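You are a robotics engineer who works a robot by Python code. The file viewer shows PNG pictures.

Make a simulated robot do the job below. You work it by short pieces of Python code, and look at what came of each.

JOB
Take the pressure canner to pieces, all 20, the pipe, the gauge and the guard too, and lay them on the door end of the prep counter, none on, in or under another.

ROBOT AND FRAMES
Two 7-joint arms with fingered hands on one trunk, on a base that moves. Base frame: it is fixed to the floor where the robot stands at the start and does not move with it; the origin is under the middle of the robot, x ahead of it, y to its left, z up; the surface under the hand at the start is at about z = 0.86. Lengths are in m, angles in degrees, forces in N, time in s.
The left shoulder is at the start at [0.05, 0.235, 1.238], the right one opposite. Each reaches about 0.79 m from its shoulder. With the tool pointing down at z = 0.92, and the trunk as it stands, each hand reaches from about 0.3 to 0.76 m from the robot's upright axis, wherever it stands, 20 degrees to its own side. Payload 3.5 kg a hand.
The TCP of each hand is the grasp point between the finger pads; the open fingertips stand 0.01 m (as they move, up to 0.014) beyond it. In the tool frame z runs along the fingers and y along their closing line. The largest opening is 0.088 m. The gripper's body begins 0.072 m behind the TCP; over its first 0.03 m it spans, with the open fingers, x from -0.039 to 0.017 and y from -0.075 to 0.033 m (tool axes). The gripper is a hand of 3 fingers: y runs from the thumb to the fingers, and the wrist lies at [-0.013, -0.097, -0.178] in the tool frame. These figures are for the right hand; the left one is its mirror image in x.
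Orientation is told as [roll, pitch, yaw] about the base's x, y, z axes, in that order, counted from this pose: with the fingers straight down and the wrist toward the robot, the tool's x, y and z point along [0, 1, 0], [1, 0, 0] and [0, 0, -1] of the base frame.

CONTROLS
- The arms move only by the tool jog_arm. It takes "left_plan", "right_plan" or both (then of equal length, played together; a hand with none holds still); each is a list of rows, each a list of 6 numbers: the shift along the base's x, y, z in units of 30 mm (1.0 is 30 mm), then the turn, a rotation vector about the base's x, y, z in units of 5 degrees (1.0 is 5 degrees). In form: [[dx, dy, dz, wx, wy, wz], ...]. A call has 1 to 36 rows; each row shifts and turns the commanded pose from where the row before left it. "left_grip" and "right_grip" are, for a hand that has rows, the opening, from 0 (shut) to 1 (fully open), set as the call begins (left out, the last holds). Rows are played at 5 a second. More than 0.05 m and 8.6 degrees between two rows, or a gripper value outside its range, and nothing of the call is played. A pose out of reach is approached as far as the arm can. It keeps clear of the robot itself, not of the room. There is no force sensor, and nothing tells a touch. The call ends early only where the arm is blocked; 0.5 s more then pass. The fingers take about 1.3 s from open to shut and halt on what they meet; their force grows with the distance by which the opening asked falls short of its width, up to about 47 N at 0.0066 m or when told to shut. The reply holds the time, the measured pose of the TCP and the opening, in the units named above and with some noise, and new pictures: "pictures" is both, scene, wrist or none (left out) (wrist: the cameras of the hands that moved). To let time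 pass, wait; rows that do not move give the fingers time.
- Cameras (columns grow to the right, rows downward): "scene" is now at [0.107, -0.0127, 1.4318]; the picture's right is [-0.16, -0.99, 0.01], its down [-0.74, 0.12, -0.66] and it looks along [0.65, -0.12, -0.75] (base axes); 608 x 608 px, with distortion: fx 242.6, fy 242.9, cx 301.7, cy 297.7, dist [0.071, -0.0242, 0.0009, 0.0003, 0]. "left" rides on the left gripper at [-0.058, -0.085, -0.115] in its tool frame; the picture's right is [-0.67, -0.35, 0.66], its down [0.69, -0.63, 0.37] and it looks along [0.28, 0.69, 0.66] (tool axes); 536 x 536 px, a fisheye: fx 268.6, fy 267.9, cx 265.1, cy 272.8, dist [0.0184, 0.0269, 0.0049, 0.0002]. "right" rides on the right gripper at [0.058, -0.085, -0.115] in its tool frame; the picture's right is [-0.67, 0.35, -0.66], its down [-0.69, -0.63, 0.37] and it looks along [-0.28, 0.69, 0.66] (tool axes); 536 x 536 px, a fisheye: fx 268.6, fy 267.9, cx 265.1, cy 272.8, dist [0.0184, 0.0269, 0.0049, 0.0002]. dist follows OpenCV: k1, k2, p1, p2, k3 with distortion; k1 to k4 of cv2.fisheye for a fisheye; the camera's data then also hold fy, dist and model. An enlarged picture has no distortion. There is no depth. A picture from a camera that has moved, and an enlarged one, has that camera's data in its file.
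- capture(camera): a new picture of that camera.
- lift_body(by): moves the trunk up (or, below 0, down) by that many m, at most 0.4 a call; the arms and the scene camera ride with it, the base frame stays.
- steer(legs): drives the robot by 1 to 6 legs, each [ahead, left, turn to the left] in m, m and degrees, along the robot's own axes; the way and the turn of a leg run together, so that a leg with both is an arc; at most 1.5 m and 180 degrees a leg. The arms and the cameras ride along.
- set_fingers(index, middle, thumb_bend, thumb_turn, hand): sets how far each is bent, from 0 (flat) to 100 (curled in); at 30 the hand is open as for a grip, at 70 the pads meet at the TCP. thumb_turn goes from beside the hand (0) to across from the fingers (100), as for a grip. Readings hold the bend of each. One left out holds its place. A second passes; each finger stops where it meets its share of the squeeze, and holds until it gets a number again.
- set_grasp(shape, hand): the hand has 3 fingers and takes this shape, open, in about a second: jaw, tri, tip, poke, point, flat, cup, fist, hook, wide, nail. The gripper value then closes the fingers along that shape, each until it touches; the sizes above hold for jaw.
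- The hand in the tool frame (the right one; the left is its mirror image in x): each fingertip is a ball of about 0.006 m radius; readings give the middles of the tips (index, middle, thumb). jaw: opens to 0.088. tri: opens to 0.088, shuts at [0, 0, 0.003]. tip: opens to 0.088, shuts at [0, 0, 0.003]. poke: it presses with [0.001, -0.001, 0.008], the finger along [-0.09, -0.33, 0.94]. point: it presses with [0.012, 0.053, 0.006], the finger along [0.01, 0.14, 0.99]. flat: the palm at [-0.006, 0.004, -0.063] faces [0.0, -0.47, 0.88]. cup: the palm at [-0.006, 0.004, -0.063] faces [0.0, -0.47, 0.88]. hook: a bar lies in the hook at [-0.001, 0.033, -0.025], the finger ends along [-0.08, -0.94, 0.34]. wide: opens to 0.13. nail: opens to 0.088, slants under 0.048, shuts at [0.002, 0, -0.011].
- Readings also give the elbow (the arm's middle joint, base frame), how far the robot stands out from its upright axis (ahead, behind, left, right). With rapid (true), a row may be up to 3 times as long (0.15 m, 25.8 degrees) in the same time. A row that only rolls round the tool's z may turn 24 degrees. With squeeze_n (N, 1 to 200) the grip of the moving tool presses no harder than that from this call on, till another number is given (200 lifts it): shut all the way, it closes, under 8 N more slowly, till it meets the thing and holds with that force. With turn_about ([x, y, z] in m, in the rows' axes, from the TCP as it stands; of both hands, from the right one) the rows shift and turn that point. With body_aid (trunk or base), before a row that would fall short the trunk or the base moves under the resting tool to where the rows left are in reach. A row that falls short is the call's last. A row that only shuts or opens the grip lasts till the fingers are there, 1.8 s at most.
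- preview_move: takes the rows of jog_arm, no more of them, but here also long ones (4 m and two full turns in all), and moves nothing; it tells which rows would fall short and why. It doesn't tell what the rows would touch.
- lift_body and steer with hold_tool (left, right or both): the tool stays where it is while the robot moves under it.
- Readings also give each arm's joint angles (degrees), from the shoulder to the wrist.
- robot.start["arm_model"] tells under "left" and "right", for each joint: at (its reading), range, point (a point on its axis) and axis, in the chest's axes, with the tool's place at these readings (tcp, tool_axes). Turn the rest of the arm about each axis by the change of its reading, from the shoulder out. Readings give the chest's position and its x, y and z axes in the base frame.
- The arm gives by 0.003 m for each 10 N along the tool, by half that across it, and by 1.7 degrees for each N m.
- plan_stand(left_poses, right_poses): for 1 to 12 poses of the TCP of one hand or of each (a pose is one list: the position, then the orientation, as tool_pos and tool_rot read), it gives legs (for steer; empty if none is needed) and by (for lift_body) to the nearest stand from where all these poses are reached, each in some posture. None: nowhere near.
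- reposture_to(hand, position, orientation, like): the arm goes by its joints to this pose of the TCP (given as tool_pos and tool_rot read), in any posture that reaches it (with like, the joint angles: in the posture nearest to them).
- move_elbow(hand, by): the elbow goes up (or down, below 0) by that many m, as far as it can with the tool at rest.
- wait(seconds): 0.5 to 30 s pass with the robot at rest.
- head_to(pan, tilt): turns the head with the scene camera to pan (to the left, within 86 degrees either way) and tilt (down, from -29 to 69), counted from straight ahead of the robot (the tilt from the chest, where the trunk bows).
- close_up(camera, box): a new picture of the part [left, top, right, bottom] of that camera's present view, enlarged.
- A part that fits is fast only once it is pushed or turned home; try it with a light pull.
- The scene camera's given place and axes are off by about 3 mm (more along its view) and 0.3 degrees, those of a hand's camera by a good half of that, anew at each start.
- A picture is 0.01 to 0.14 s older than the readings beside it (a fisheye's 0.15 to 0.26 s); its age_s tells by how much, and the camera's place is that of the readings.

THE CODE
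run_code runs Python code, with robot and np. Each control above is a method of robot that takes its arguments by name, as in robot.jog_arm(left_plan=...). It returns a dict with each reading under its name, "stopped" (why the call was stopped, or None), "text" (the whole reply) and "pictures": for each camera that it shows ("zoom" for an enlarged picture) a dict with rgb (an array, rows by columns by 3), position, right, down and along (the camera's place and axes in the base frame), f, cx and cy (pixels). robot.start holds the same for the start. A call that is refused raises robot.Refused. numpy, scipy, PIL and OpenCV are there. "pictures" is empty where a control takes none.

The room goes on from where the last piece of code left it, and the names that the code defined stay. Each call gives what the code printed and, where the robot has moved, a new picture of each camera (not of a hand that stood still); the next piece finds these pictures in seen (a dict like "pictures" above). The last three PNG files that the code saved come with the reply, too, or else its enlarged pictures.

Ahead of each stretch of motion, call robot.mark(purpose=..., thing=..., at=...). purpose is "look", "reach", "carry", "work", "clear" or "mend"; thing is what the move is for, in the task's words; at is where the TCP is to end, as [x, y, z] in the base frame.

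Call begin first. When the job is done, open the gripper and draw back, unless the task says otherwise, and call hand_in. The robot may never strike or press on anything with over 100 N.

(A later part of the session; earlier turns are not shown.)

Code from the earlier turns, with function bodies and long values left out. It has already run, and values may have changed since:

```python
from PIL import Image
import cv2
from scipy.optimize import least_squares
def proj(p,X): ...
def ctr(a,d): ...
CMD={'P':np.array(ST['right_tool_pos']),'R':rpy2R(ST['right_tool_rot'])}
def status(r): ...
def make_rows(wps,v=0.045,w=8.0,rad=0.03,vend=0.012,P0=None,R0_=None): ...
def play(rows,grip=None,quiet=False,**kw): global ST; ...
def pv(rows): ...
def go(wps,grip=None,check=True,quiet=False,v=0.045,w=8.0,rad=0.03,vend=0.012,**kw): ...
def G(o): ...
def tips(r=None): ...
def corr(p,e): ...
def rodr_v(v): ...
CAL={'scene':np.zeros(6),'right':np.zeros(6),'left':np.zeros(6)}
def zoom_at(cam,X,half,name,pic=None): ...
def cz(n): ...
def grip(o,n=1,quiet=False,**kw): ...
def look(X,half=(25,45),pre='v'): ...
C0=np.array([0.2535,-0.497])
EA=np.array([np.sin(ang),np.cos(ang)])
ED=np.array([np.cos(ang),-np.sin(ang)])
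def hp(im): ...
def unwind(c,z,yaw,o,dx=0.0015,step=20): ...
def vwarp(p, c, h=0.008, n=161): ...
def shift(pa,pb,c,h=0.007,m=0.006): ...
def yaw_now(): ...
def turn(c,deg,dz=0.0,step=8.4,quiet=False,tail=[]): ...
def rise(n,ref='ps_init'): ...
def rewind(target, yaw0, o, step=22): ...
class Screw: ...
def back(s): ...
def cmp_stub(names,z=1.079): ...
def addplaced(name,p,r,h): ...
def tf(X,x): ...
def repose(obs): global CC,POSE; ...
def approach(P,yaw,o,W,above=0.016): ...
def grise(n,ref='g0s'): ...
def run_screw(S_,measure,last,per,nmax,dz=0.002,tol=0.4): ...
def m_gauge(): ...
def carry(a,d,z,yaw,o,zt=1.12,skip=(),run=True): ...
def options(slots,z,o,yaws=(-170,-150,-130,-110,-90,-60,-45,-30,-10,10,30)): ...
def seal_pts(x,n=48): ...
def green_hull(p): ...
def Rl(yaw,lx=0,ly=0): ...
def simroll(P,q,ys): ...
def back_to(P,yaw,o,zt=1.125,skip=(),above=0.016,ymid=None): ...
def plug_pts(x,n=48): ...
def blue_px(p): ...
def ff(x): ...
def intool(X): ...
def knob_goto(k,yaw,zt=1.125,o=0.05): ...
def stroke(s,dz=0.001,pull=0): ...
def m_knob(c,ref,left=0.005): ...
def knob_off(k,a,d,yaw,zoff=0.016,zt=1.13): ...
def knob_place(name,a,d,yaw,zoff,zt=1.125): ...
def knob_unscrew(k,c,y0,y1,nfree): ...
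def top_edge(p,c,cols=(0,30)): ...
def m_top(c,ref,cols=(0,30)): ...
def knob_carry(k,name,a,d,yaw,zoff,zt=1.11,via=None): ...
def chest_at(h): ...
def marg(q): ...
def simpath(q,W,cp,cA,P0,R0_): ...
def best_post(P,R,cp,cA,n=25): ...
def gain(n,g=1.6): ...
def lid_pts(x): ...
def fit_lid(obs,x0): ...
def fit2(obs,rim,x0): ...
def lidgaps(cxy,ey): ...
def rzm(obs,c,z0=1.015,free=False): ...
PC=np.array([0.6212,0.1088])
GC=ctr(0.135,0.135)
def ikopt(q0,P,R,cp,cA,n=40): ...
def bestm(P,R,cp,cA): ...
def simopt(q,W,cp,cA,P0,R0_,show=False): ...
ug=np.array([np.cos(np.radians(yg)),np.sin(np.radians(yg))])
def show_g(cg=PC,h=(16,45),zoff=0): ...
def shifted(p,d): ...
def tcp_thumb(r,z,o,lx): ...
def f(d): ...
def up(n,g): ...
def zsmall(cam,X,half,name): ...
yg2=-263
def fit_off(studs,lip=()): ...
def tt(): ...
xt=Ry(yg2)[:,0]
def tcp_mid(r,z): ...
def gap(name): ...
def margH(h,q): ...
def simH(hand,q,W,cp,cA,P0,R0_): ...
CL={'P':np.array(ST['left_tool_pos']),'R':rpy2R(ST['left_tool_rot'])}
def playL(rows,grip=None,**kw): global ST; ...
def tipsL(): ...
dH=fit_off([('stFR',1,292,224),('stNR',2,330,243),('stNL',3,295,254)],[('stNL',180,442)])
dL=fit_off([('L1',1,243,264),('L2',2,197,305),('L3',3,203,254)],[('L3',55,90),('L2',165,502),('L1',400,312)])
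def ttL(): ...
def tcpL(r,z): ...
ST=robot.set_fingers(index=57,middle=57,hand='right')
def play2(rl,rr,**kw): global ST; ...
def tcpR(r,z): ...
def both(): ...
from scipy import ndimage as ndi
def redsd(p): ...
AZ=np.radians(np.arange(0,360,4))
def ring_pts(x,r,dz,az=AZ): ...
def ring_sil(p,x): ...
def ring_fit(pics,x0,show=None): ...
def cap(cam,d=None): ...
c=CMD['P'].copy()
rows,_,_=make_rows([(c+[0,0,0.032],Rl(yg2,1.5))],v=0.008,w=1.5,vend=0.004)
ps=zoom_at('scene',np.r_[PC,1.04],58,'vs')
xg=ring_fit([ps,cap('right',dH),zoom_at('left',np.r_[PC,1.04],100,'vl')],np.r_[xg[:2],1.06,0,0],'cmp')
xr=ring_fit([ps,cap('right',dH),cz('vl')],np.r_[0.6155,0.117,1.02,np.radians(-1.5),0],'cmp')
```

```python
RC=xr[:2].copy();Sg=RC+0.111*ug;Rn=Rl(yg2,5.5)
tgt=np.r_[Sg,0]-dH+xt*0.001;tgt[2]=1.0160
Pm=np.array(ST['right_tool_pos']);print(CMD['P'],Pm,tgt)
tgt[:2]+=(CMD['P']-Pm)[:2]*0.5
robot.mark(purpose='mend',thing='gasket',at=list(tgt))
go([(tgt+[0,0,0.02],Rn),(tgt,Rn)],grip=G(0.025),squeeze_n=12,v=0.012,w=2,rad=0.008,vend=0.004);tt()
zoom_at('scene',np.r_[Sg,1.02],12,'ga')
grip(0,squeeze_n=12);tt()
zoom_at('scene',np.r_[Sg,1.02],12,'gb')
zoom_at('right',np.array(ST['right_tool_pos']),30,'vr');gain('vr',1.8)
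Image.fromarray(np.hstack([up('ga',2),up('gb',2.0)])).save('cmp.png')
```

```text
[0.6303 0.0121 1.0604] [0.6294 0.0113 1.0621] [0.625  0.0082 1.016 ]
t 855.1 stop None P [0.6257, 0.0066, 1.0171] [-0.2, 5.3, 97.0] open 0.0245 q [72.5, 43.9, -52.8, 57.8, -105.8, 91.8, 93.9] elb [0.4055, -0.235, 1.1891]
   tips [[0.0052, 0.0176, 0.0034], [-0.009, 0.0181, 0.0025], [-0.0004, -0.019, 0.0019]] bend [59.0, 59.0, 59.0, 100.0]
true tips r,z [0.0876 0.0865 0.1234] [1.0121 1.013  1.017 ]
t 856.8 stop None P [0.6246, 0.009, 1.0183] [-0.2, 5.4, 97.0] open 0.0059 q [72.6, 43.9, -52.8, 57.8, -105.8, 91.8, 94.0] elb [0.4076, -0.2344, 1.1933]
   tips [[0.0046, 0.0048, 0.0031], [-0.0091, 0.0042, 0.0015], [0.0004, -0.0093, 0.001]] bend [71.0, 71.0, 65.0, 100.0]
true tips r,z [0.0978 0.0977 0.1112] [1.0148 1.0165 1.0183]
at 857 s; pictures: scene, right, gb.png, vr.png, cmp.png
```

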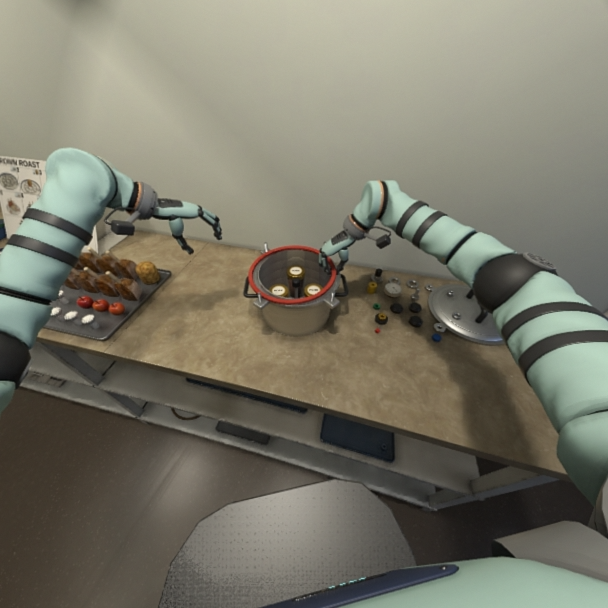

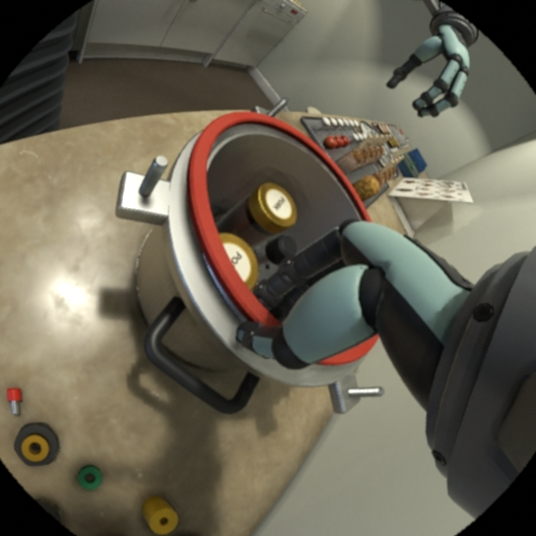

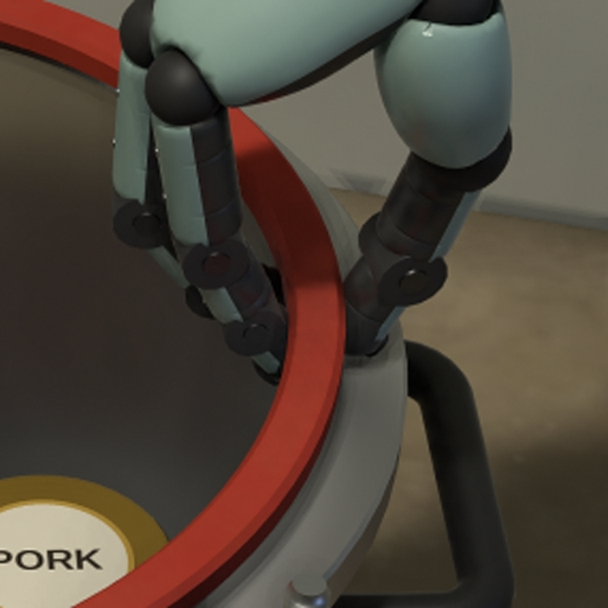

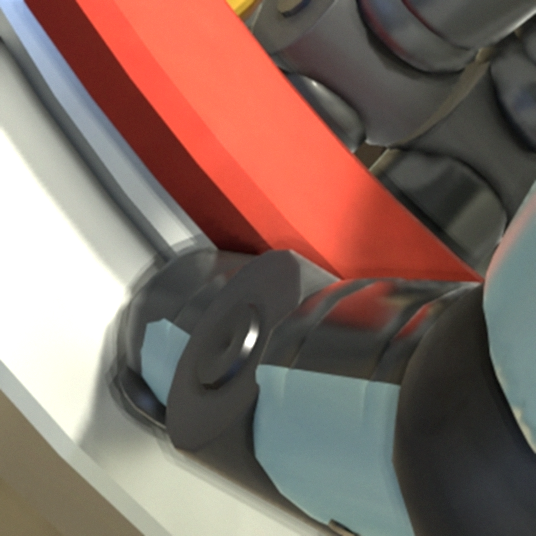

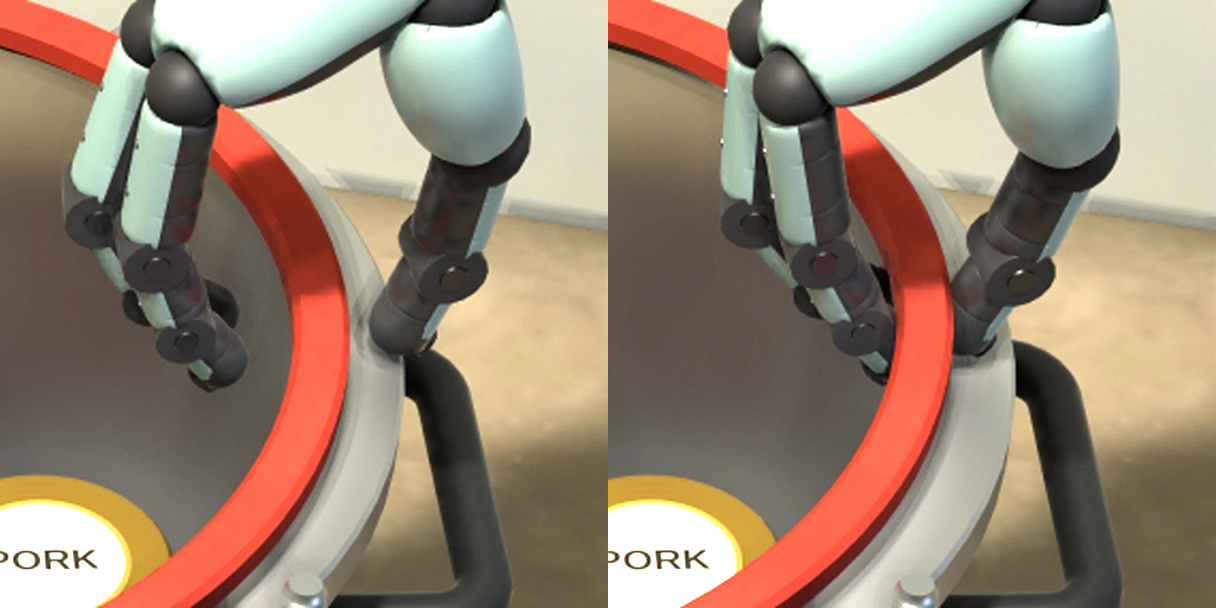

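```python
robot.mark(purpose='carry',thing='gasket',at=list(np.r_[GC-0.1112*EA,0.875]))
play([[0,0,z/0.03,0,0,0] for z in(0.001,0.002,0.003,0.005,0.006,0.005,0.003)]);tt()
zoom_at('scene',np.array(ST['right_tool_pos']),12,'gb');gain('gb',2)
zoom_at('right',np.array(ST['right_tool_pos']),30,'vr');gain('vr',1.8)
ps=zoom_at('scene',np.r_[PC,1.04],58,'vs')
xg=ring_fit([ps,cap('right',dH),zoom_at('left',np.r_[PC,1.04],100,'vl')],np.r_[RC,1.037,np.radians(-9),0],'cmp');gain('vr',1.8);gain('gb',2)
```

```text
t 858.7 stop None P [0.6245, 0.0078, 1.0423] [-0.1, 5.3, 97.0] open 0.0 q [74.9, 45.1, -53.0, 58.5, -105.5, 94.2, 94.4] elb [0.4058, -0.2358, 1.2042]
   tips [[0.0071, 0.0015, 0.0029], [-0.009, -0.0013, 0.0019], [0.0005, -0.0094, 0.0016]] bend [70.0, 72.0, 67.0, 100.0]
true tips r,z [0.1025 0.1044 0.1126] [1.0393 1.0406 1.0416]
ring shoulder centre [0.6104 0.1144 1.0364] tilt [-8.5 -4.6] inliers 0.7
   tips in ring: r [0.1077 0.1111 0.1186] above shoulder mm [-14.  -14.1 -13.8]
at 859 s; pictures: scene, right, cmp.png, vr.png, gb.png
```

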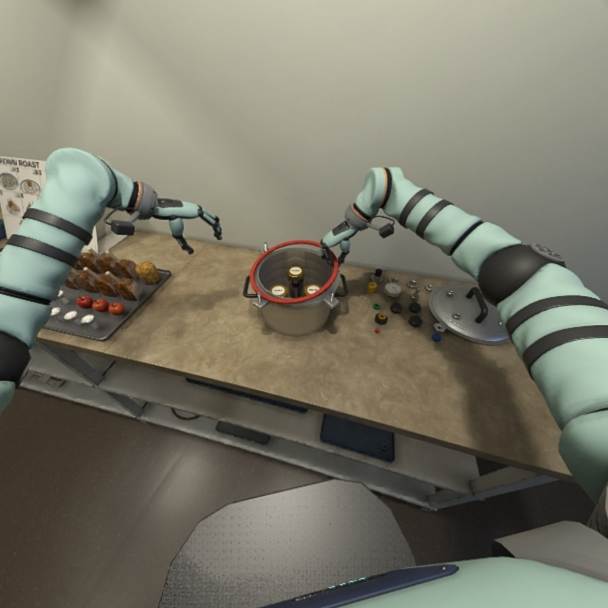

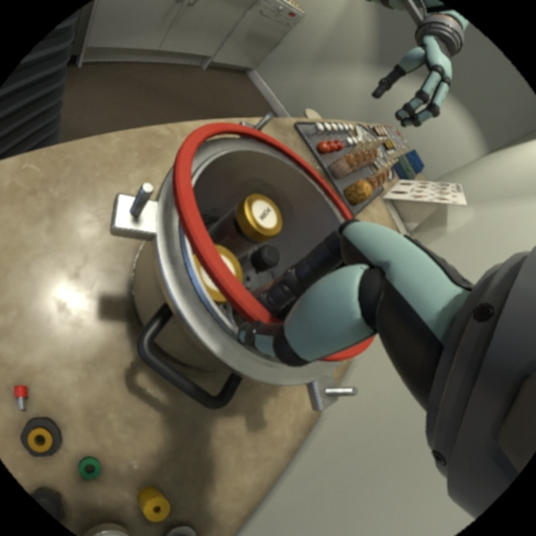

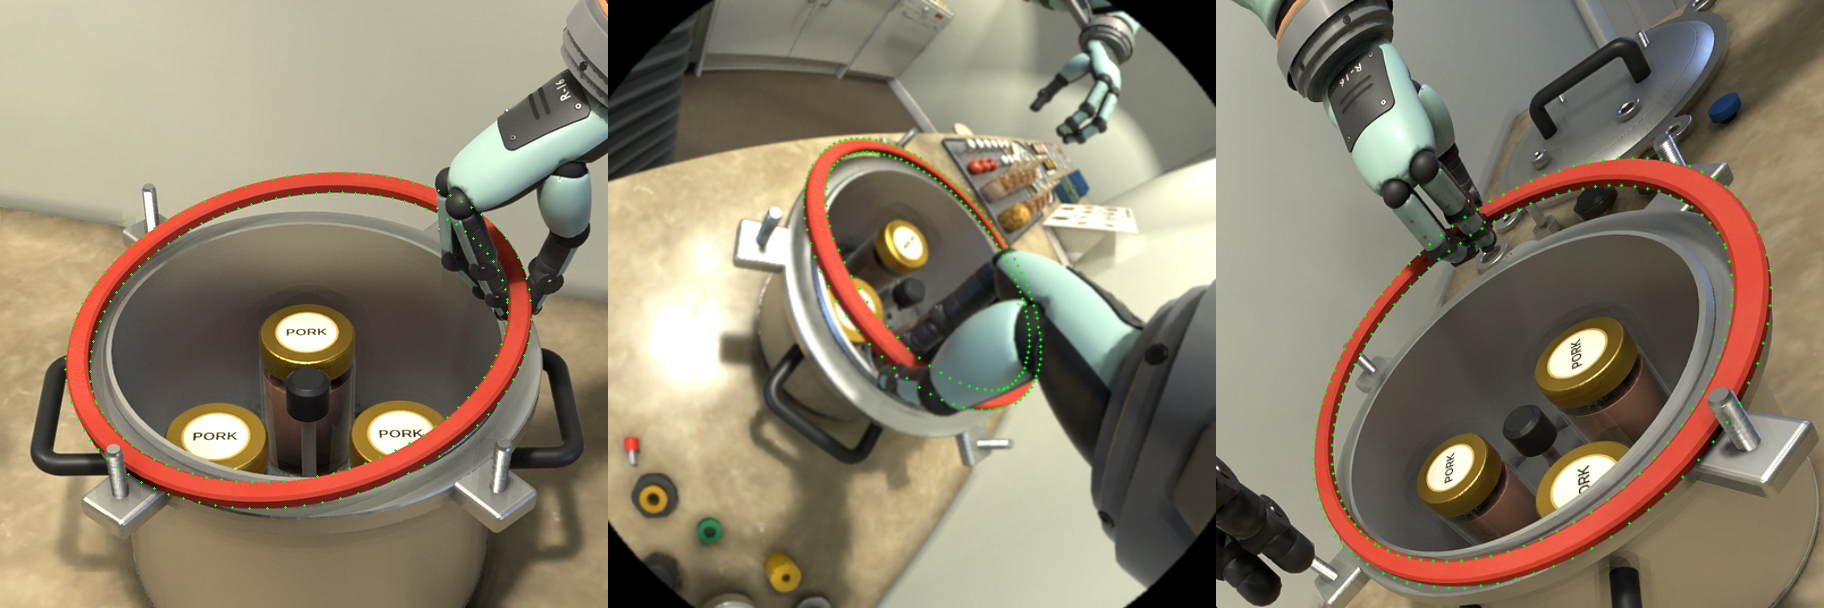

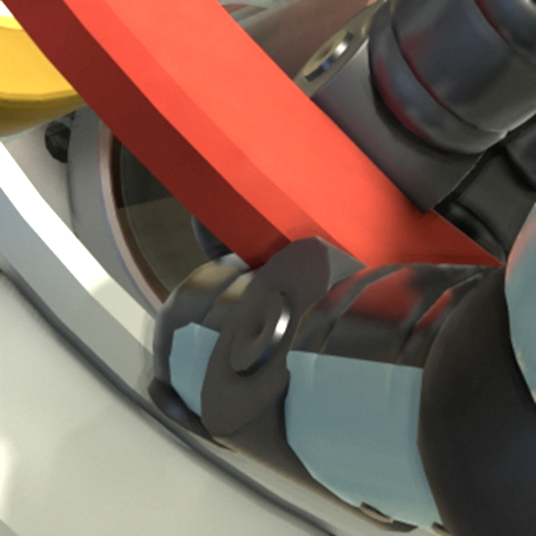

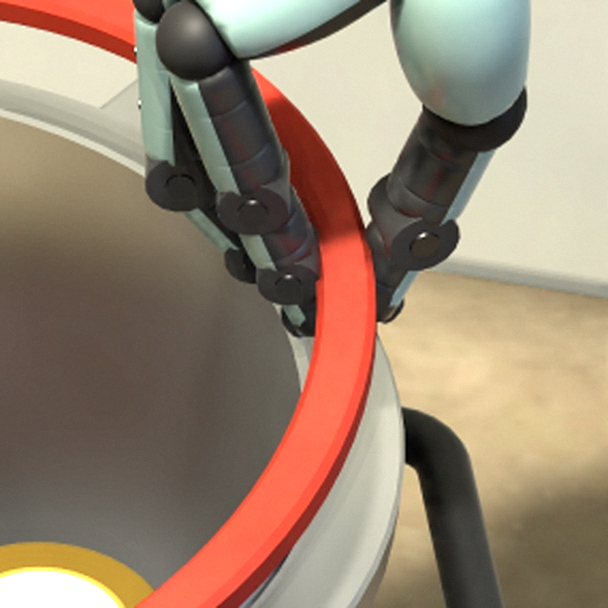

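```python
secT=np.array([0,-0.001,-0.009])
def tcp_sec(Sx,R): return Sx-R@secT-dH
Wa=[]
for th,rp,lx,yw in((20,0.117,3,-263),(35,0.113,-3,-263),(50,0.112,-10,-263),(65,0.112,-17,-265),(78,0.112,-22,-272),(88,0.112,-24,-282)):
    a=np.radians(th);Sx=np.r_[PC-rp*ug+0.226*np.cos(a)*ug,1.012+0.226*np.sin(a)];R=Rl(yw,lx);Wa.append((tcp_sec(Sx,R),R))
Pv2=ctr(0.25,0.135);Ptop=Wa[-1][0]
Wb=[(Ptop+[-0.004,0,0.05],Rl(-292,-24)),(np.array([0.50,-0.03,1.285]),Rl(-290,-18)),(np.r_[Pv2+[0.005,0.03],1.19],Rl(-281,-10)),(np.r_[Pv2,1.14],Rl(-279,-8)),(np.r_[Pv2,1.10],Rl(-279,-8))]
Wc=[]
for th,lx in((80,-8),(65,-6),(50,-3),(35,0),(20,2),(10,3),(4,3)):
    a=np.radians(th);Sx=np.r_[Pv2-EA*0.226*np.cos(a),0.863+0.226*np.sin(a)];R=Rl(-279,lx);Wc.append((tcp_sec(Sx,R),R))
for W_ in(Wa,Wb,Wc): print([w[0].round(3).tolist() for w in W_])
rows,_,_=make_rows(Wa+Wb+Wc,v=0.06,w=10,rad=0.02);print(len(rows),pv(rows))
cp,cA,_,_=chest_at(ST['robot x, y, heading'][2])
q,ok,mm=simopt(np.array(ST['right_joint angles']),Wa+Wb+Wc,cp,cA,CMD['P'],CMD['R'],show=True);print(ok,mm)
```

```text
[[0.63, 0.017, 1.08], [0.627, 0.041, 1.133], [0.622, 0.08, 1.176], [0.616, 0.131, 1.208], [0.61, 0.179, 1.225], [0.606, 0.218, 1.23]]
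[[0.602, 0.218, 1.28], [0.5, -0.03, 1.285], [0.431, -0.241, 1.19], [0.426, -0.271, 1.14], [0.426, -0.271, 1.1]]
[[0.417, -0.306, 1.077], [0.408, -0.362, 1.059], [0.4, -0.412, 1.027], [0.394, -0.451, 0.984], [0.39, -0.479, 0.931], [0.388, -0.489, 0.893], [0.388, -0.492, 0.87]]
26 every row is in reach
     [0.628 0.013 1.061] [ 80.  46. -60.  56. -97.  92.  94.] [ 0.41 -0.23  1.23]
     [0.626 0.049 1.141] [ 91.  47. -71.  52. -77.  88.  94.] [ 0.41 -0.22  1.28]
     [0.618 0.115 1.198] [ 95.  42. -68.  48. -70.  83.  99.] [ 0.42 -0.19  1.29]
     [0.609 0.196 1.227] [102.  41. -79.  57. -55.  55. 121.] [ 0.41 -0.17  1.32]
     [0.595 0.2   1.279] [ 124.   45. -109.   71.  -33.   30.  143.] [ 0.37 -0.18  1.42]
     [0.561 0.118 1.282] [ 131.   60. -116.   89.  -32.   29.  142.] [ 0.34 -0.26  1.44]
     [0.527 0.037 1.284] [ 132.   77. -113.  102.  -45.   37.  145.] [ 0.31 -0.33  1.42]
     [ 0.495 -0.045  1.278] [117.  94. -93. 110. -59.  52. 144.] [ 0.28 -0.4   1.37]
     [ 0.47  -0.122  1.244] [ 89. 106. -67. 114. -57.  62. 128.] [ 0.23 -0.44  1.34]
     [ 0.445 -0.2    1.209] [ 71. 118. -60. 114. -47.  69. 104.] [ 0.17 -0.46  1.35]
     [ 0.428 -0.262  1.153] [ 75. 123. -78. 113. -47.  73.  86.] [ 0.15 -0.46  1.35]
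     [ 0.418 -0.304  1.08 ] [ 59. 123. -80. 110. -38.  67.  68.] [ 0.15 -0.46  1.36]
     [ 0.405 -0.383  1.045] [ 50. 123. -83. 100. -36.  74.  50.] [ 0.15 -0.46  1.36]
     [ 0.395 -0.447  0.986] [ 29. 117. -76.  88. -30.  73.  36.] [ 0.18 -0.46  1.34]
     [ 0.389 -0.485  0.906] [  7. 105. -59.  76. -31.  71.  32.] [ 0.2  -0.47  1.28]
True [37. 23. 31. 30. 67. 72. 26.]
at 859 s; pictures: scene
```

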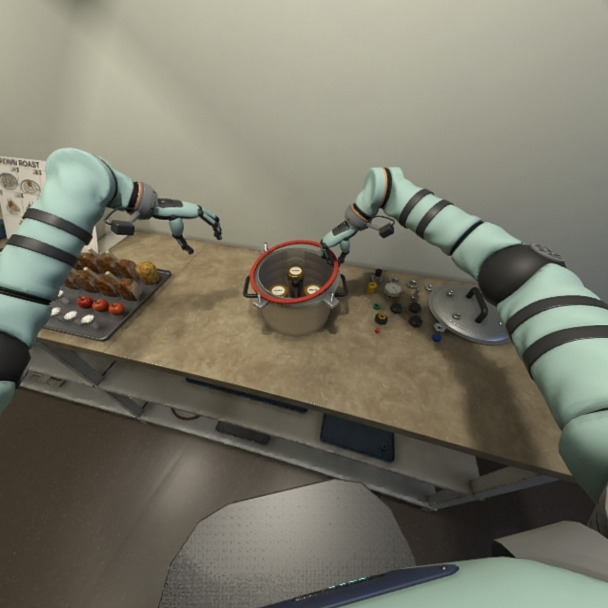

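```python
import inspect
print(Wa); print(Wb); print(Wc)
print(CMD)
print(CL)
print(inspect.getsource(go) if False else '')
r=robot.capture(camera='scene')
from PIL import Image
Image.fromarray(r['pictures']['scene']['rgb']).save('s.png')
print(r['text'][:1500])
```

```text
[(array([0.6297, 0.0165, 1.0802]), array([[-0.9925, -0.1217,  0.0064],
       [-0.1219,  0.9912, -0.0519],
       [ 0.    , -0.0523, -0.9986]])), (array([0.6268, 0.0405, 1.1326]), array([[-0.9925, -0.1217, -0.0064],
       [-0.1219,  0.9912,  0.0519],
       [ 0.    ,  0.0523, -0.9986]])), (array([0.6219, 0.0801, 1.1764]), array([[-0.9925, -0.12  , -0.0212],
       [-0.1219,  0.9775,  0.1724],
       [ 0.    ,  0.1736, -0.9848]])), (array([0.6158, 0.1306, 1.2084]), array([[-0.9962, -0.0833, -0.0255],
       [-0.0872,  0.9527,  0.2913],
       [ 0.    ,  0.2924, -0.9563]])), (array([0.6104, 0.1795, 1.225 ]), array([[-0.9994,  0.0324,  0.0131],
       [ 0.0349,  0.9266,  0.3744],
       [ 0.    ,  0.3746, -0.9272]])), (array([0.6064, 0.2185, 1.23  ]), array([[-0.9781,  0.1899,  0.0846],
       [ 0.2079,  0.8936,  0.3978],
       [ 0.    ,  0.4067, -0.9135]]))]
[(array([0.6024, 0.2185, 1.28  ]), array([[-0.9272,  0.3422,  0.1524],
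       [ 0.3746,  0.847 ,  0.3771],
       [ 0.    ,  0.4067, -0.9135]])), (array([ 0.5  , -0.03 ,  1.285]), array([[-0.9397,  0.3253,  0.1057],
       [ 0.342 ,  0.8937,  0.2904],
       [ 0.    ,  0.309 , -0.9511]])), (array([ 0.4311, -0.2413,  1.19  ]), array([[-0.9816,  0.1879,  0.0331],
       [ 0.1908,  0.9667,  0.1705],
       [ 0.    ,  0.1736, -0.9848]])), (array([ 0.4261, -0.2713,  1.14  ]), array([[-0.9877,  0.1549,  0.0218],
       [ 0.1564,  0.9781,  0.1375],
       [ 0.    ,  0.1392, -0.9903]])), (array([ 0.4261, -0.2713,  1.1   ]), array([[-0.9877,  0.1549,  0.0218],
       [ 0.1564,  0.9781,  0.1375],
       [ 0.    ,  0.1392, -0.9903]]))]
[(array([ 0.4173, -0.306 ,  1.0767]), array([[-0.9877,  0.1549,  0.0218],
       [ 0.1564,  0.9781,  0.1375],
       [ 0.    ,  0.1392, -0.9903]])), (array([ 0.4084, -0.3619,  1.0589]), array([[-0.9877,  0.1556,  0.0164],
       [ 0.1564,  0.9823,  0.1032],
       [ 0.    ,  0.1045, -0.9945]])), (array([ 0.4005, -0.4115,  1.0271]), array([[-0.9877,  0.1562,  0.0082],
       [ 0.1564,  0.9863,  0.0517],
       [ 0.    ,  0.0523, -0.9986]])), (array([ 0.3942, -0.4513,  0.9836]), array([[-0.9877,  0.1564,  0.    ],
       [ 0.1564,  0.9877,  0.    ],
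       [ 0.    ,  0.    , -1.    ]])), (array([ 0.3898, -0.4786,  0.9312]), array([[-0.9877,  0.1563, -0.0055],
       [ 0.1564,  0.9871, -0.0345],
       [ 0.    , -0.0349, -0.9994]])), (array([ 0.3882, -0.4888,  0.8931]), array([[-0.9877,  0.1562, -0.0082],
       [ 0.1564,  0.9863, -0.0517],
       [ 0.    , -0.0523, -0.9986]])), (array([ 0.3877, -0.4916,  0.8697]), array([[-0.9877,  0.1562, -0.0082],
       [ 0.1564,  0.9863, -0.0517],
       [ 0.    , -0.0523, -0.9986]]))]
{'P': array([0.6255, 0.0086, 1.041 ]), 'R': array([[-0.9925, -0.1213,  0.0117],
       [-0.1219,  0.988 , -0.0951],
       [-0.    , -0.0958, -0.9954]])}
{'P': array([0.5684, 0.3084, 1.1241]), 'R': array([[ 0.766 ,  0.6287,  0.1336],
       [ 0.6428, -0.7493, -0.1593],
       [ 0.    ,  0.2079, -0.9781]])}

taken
at 859 s; pictures: s.png
```

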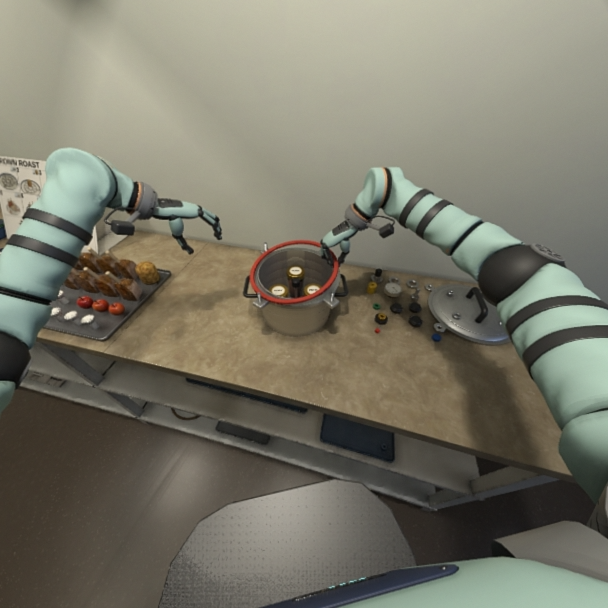

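```python
robot.mark(purpose='carry',thing='gasket',at=[0.388,-0.492,0.873])
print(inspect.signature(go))
r=go(Wa,v=0.016,w=4)
print(r['stopped'] if isinstance(r,dict) else r)
print(status() if callable(status) else '')
look(np.array([0.606,0.2,1.13]),(0.17,0.17),'g')
```

```text
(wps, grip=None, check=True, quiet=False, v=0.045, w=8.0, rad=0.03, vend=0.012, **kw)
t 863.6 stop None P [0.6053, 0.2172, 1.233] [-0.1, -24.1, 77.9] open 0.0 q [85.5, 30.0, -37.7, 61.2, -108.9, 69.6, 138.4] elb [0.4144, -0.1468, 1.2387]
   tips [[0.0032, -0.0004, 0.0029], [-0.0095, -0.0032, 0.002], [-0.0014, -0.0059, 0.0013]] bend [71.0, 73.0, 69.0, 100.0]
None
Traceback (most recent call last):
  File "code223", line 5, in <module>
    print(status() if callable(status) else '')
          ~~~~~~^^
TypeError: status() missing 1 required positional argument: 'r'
at 864 s; pictures: scene, right
```

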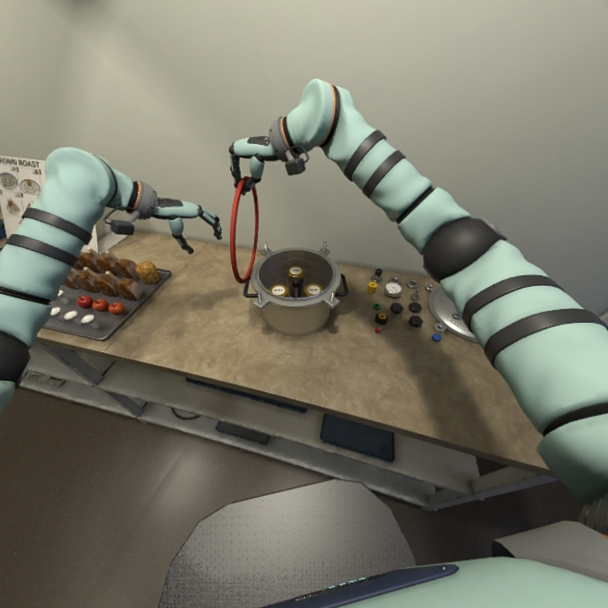

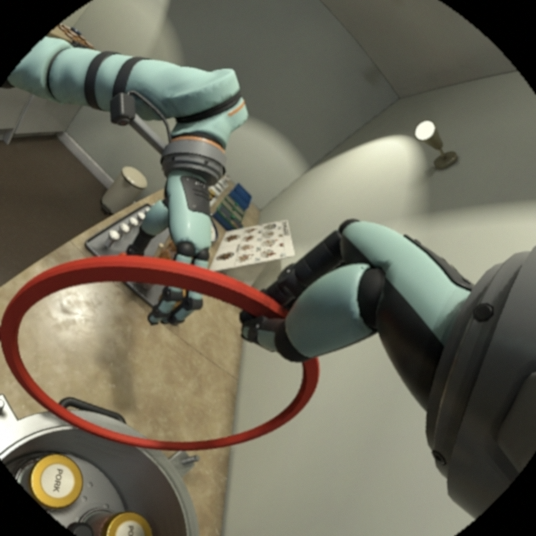

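```python
print(ring_fit.__doc__)
ps=cap('scene',np.zeros(3)); pl=cap('left',dL); pr=cap('right',dH)
Image.fromarray(pl['rgb']).save('l.png')
z=zoom_at('scene',np.array([0.606,0.22,1.13]),0.16,'z.png')
```

```text
(pics, x0, show=None)
None
(cam, d=None)
at 864 s; pictures: l.png, z.png.png
```

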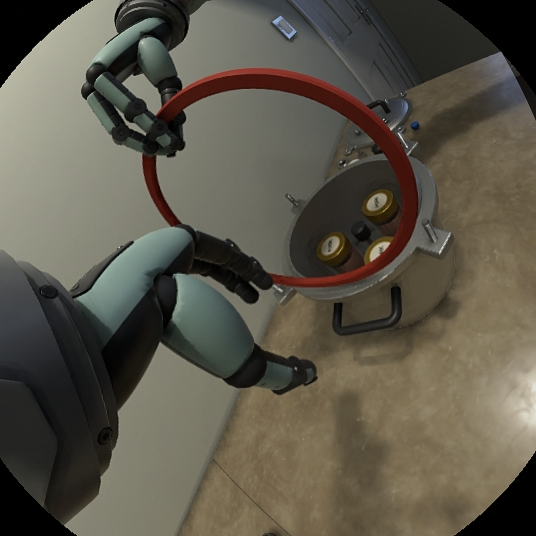

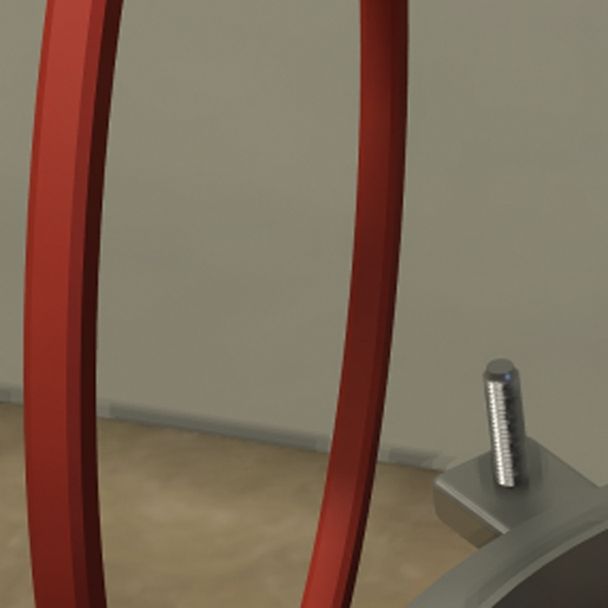

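```python
xr=ring_fit([ps,pl,pr],[0.608,0.215,1.128,-np.pi/2,0.0],'cmp')
n=rodr_v([xr[3],xr[4],0])[:,2]; print(n)
```

```text
ring shoulder centre [0.6046 0.2141 1.1358] tilt [-88.4  -5.1] inliers 0.37
   tips in ring: r [0.0944 0.095  0.0938] above shoulder mm [ 5.  -1.2 -1.7]
[-0.0577  0.998   0.0248]
at 864 s; pictures: cmp.png
```

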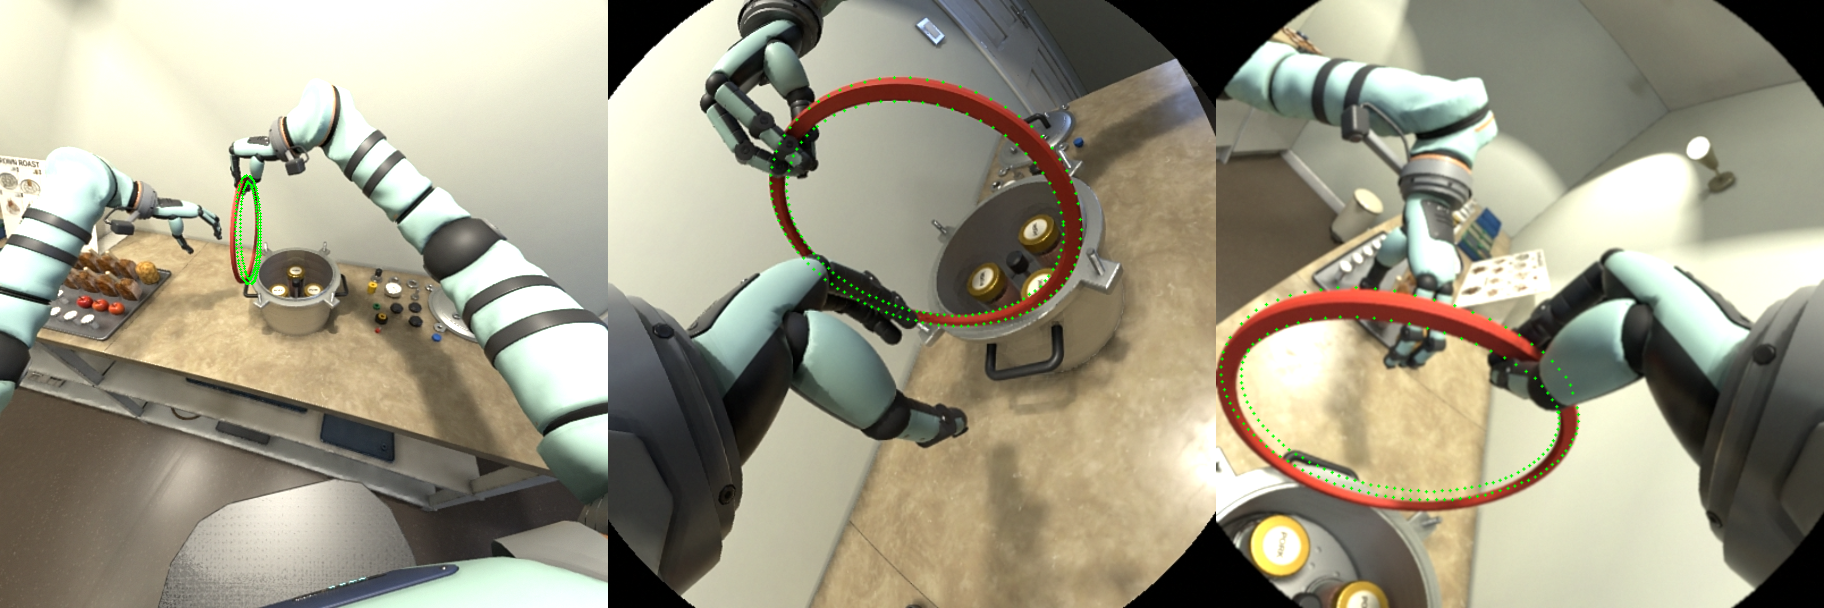

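```python
r=go(Wb,v=0.025,w=4,rad=0.04)
ps=cap('scene',np.zeros(3)); pr=cap('right',dH)
P=CMD['P']
best=None
for dy in(-0.02,0,0.02):
    xr=ring_fit([ps,pr],[P[0],P[1]+dy,P[2]-0.095,-np.pi/2-dy*10,0.1],None)
xr=ring_fit([ps,pr],[P[0],P[1],P[2]-0.095,-np.pi/2,0.15],'cmp')
```

```text
t 870.2 stop None P [0.4252, -0.273, 1.1018] [-0.1, -8.2, 80.9] open 0.0 q [-12.1, 76.0, 33.2, 109.9, -91.1, 99.7, 97.8] elb [0.1596, -0.4803, 1.1689]
   tips [[0.0062, -0.0006, 0.0024], [-0.0095, -0.0032, 0.002], [-0.0012, -0.0053, 0.0013]] bend [71.0, 73.0, 69.0, 100.0]
ring shoulder centre [ 0.4257 -0.2835  1.006 ] tilt [-94.8  -5.2] inliers 0.68
   tips in ring: r [0.0939 0.0942 0.0938] above shoulder mm [ 1.6 -4.3 -4.7]
ring shoulder centre [ 0.4257 -0.2835  1.006 ] tilt [-94.8  -5.2] inliers 0.68
   tips in ring: r [0.0939 0.0942 0.0938] above shoulder mm [ 1.6 -4.3 -4.7]
ring shoulder centre [ 0.4257 -0.2836  1.0062] tilt [-94.8  -5.3] inliers 0.69
   tips in ring: r [0.0937 0.0939 0.0936] above shoulder mm [ 1.6 -4.3 -4.7]
ring shoulder centre [ 0.4257 -0.2835  1.006 ] tilt [-94.8  -5.2] inliers 0.68
   tips in ring: r [0.0939 0.0942 0.0938] above shoulder mm [ 1.6 -4.3 -4.7]
at 870 s; pictures: scene, right, cmp.png
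```

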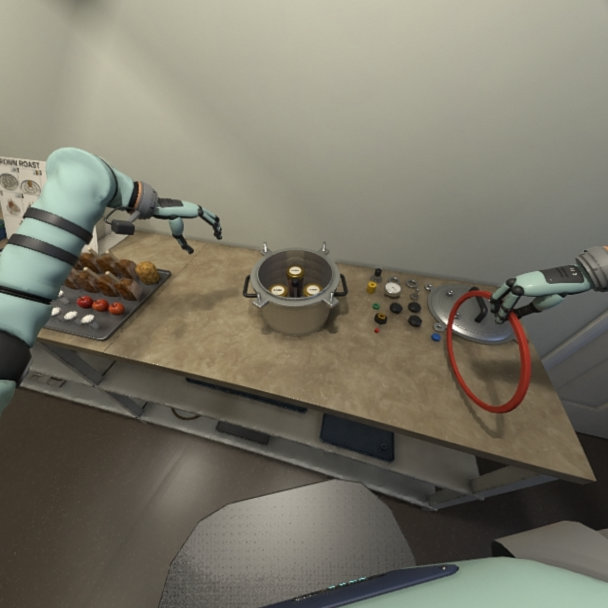

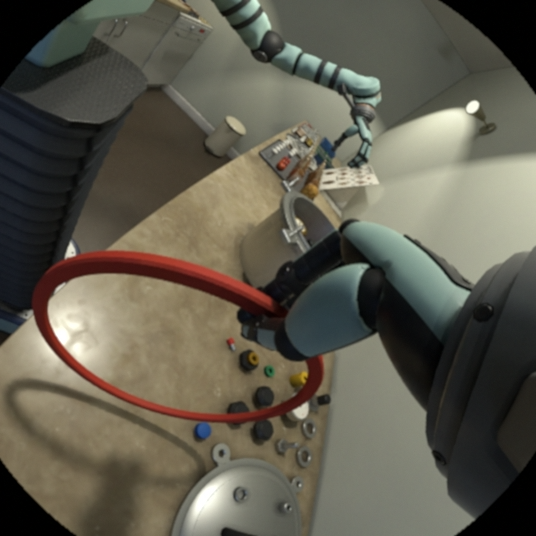

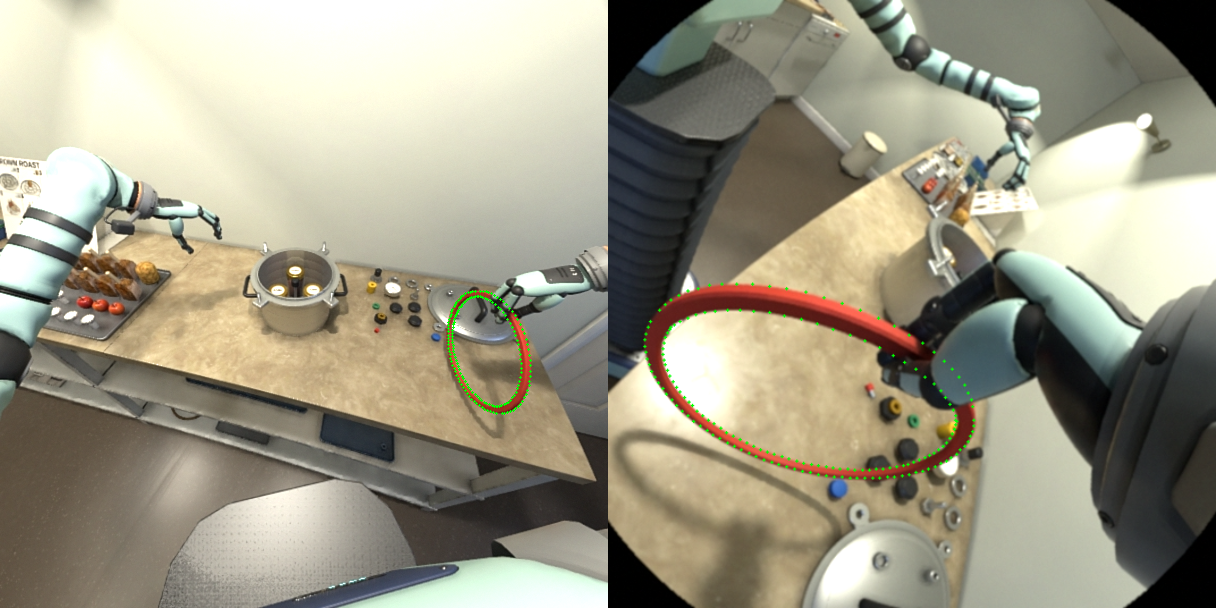

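```python
Rr=rodr_v([xr[3],xr[4],0]); n=Rr[:,2]; print('n',n.round(3))
dn=np.array([0,0,-1.])-n*(-n[2]); dn/=np.linalg.norm(dn)
low=xr[:3]+0.117*dn; print('low',low.round(4))
def ad(p): q=np.array(p[:2])-np.array(C0[:2]); return np.array([q@np.array(EA[:2]),q@np.array(ED[:2])]).round(4)
print('low a,d',ad(low),'centre',ad(xr[:3]),'tcp',ad(CMD['P']), 'n in a,d',n[:2]@np.array(EA[:2]),n[:2]@np.array(ED[:2]))
```

```text
n [-0.055  0.995 -0.086]
low [ 0.4262 -0.2936  0.8894]
low a,d [0.2281 0.1386] centre [0.2379 0.1365] tcp [0.25  0.135] n in a,d 0.9738541865471492 -0.21031842680548554
at 870 s; pictures: none, as the robot has not moved
```

```python
nh=np.array([n[0],n[1],0]);nh/=np.linalg.norm(nh)
GC=np.array(list(ctr(0.135,0.137))[:2]+[0.861])
PV=GC+0.1145*nh
print('GC',GC,'PV',PV,ad(PV))
P0=CMD['P'].copy()
first=P0+np.r_[(PV-low)[:2],0.861-low[2]-0.002]
def arcP(th):
    t=np.radians(th)
    return PV+np.array([0,0,0.003])+0.2265*(-np.cos(t)*nh+np.sin(t)*np.array([0,0,1.]))-np.array([0,0,0.011+0.008*np.sin(t)])
def lxs(th): return np.interp(th,[5,20,35,50,65,80,95],[3,3,1,-2,-5,-7,-8])
W1=[(first+np.array([0,0,0.008]),None),(first,None)]+[(arcP(t),Rl(81,lxs(t))) for t in(88,78,68,58)]
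W2=[(arcP(t),Rl(81,lxs(t))) for t in(46,34,22,12,6)]
for p,_ in W1+W2: print(p.round(4),ad(p))
rows,_,_=make_rows(W1+W2,0.016,4,0.006);print(pv(rows)[:200],len(rows))
print(np.abs(Rl(81,-8)-CMD['R']).max())
r=go(W1,v=0.016,w=4,rad=0.006)
ps=cap('scene',np.zeros(3)); pr=cap('right',dH)
c=PV-0.1165*np.cos(np.radians(58))*nh+np.array([0,0,0.003+0.1165*np.sin(np.radians(58))])
xr=ring_fit([ps,pr],[*c,-np.radians(58),-0.05],'cmp')
n2=rodr_v([xr[3],xr[4],0])[:,2];dn=np.array([0,0,-1.])+n2*n2[2]; dn/=np.linalg.norm(dn);print('low',(xr[:3]+0.1165*dn).round(4),ad(xr[:3]+0.1165*dn),n2.round(3))
```

```text
GC [ 0.41   -0.3852  0.861 ] PV [ 0.4038 -0.2709  0.861 ] [0.2469 0.1128]
[ 0.4037 -0.2487  1.0776] [0.2689 0.1093]
[ 0.4037 -0.2487  1.0696] [0.2689 0.1093]
[ 0.4042 -0.2788  1.0714] [0.2392 0.1145]
[ 0.4063 -0.3179  1.0667] [0.2009 0.1228]
[ 0.4084 -0.3556  1.0556] [0.164  0.1307]
[ 0.4103 -0.3907  1.0383] [0.1296 0.1382]
[ 0.4124 -0.428   1.0102] [0.0931 0.146 ]
[ 0.414  -0.4584  0.9752] [0.0634 0.1525]
[ 0.4153 -0.4806  0.9349] [0.0416 0.1572]
[ 0.4159 -0.4921  0.8984] [0.0304 0.1596]
[ 0.4161 -0.4958  0.8758] [0.0267 0.1604]
every row is in reach 25
1.887379141862766e-15
t 873.3 stop None P [0.4106, -0.3927, 1.0389] [-0.1, -3.6, 80.9] open 0.0 q [-26.9, 75.3, 36.9, 94.2, -94.4, 106.4, 70.8] elb [0.1179, -0.4892, 1.1774]
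   tips [[0.0037, 0.0003, 0.0032], [-0.009, -0.0006, 0.0019], [-0.0003, -0.0048, 0.001]] bend [71.0, 72.0, 71.0, 100.0]
ring shoulder centre [ 0.4068 -0.3576  0.969 ] tilt [-68.6  -4.1] inliers 0.86
   tips in ring: r [0.0754 0.079  0.0794] above shoulder mm [ -9.3 -12.3 -14.2]
low [ 0.4042 -0.3153  0.8604] [0.2031 0.1203] [-0.056  0.93   0.363]
at 873 s; pictures: scene, right, cmp.png
```

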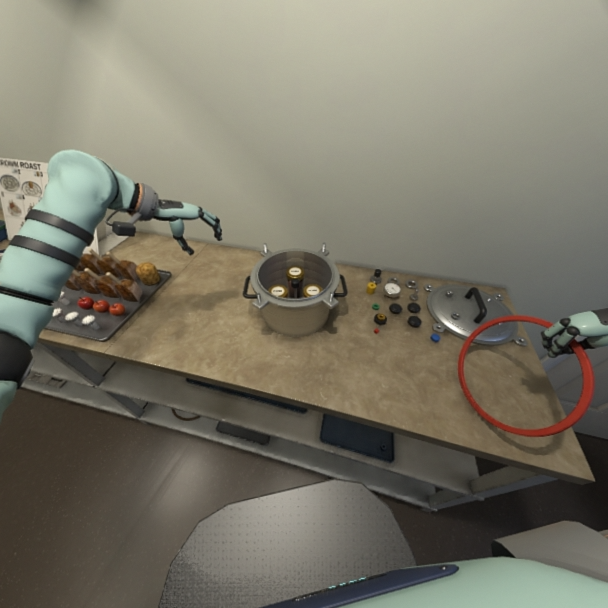

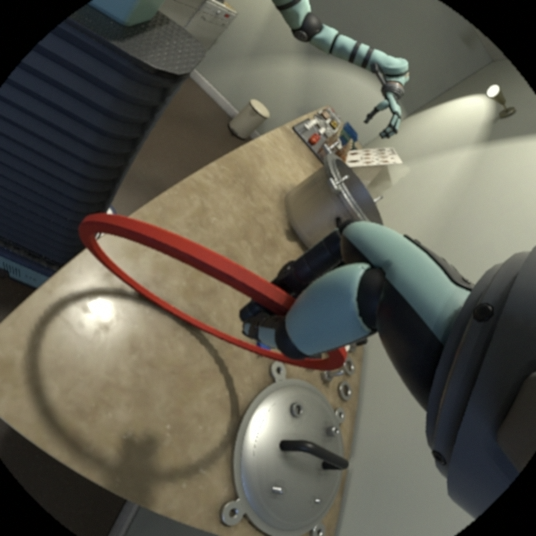

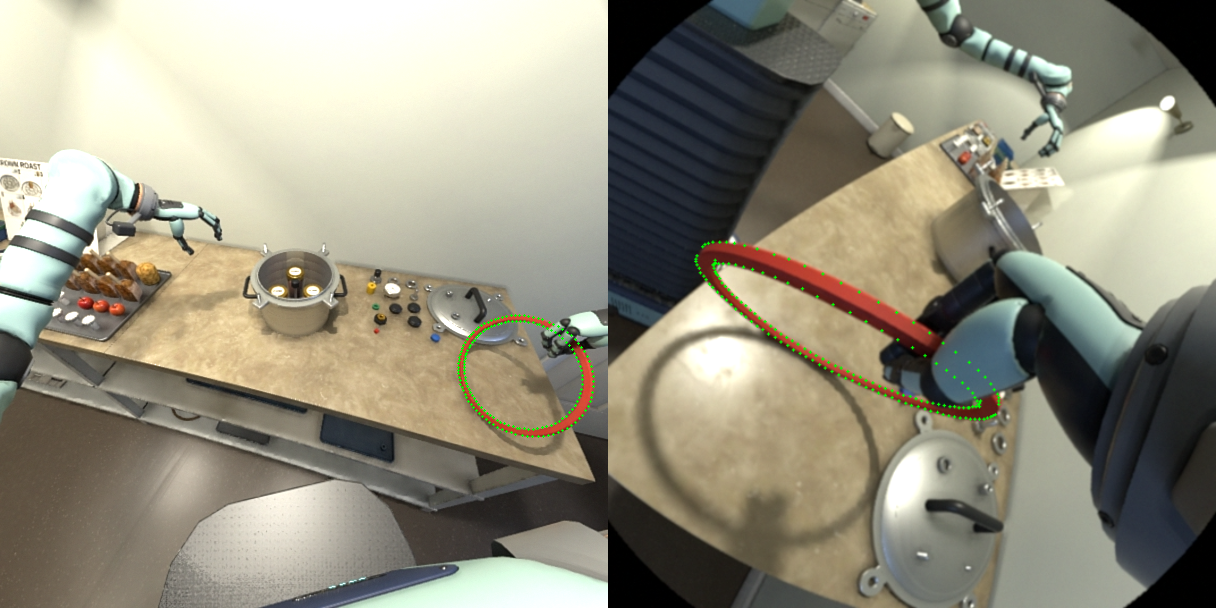

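```python
PV0=PV.copy()
PV=np.array([0.4042,-0.3153,0.861])
W=[(arcP(56)+np.array([0,0,-0.004]),Rl(81,-3)),(arcP(44),Rl(81,-1)),(arcP(30)+0.004*nh,Rl(81,1))]
for p,_ in W: print(p.round(4),ad(p))
r=go(W,v=0.016,w=4,rad=0.01)
ps=cap('scene',np.zeros(3)); pr=cap('right',dH)
th=32
c=PV-0.1165*np.cos(np.radians(th))*nh+np.array([0,0,0.003+0.1165*np.sin(np.radians(th))])
xr=ring_fit([ps,pr],[*c,-np.radians(th),-0.03],'cmp')
def rinfo(xr):
    n2=rodr_v([xr[3],xr[4],0])[:,2];dn=np.array([0,0,-1.])+n2*n2[2]; dn/=np.linalg.norm(dn);print('low',(xr[:3]+0.1165*dn).round(4),ad(xr[:3]+0.1165*dn),'n',n2.round(3),'centre',ad(xr[:3]),'top',(xr[:3]-0.111*dn).round(4));return xr[:3]+0.1165*dn,n2
low,n2=rinfo(xr)
```

```text
[ 0.4111 -0.4418  1.0301] [0.0793 0.147 ]
[ 0.4131 -0.478   1.0048] [0.0439 0.1546]
[ 0.4147 -0.5072  0.9622] [0.0153 0.1608]
t 875.8 stop None P [0.4137, -0.5089, 0.9638] [0.1, 1.1, 80.9] open 0.0 q [-19.3, 80.2, 18.6, 64.8, -95.5, 109.6, 43.0] elb [0.1475, -0.4863, 1.1811]
   tips [[0.0046, -0.0004, 0.0027], [-0.009, -0.0027, 0.0022], [-0.0003, -0.0048, 0.001]] bend [71.0, 73.0, 71.0, 100.0]
ring shoulder centre [ 0.4099 -0.4179  0.9272] tilt [-34.1  -2.2] inliers 0.68
   tips in ring: r [0.0958 0.1007 0.1011] above shoulder mm [-23.8 -26.3 -25.3]
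low [ 0.4036 -0.3216  0.8618] [0.1968 0.1206] n [-0.037  0.56   0.828] centre [0.1028 0.142 ] top [ 0.4159 -0.5095  0.9894]
at 876 s; pictures: scene, right, cmp.png
```

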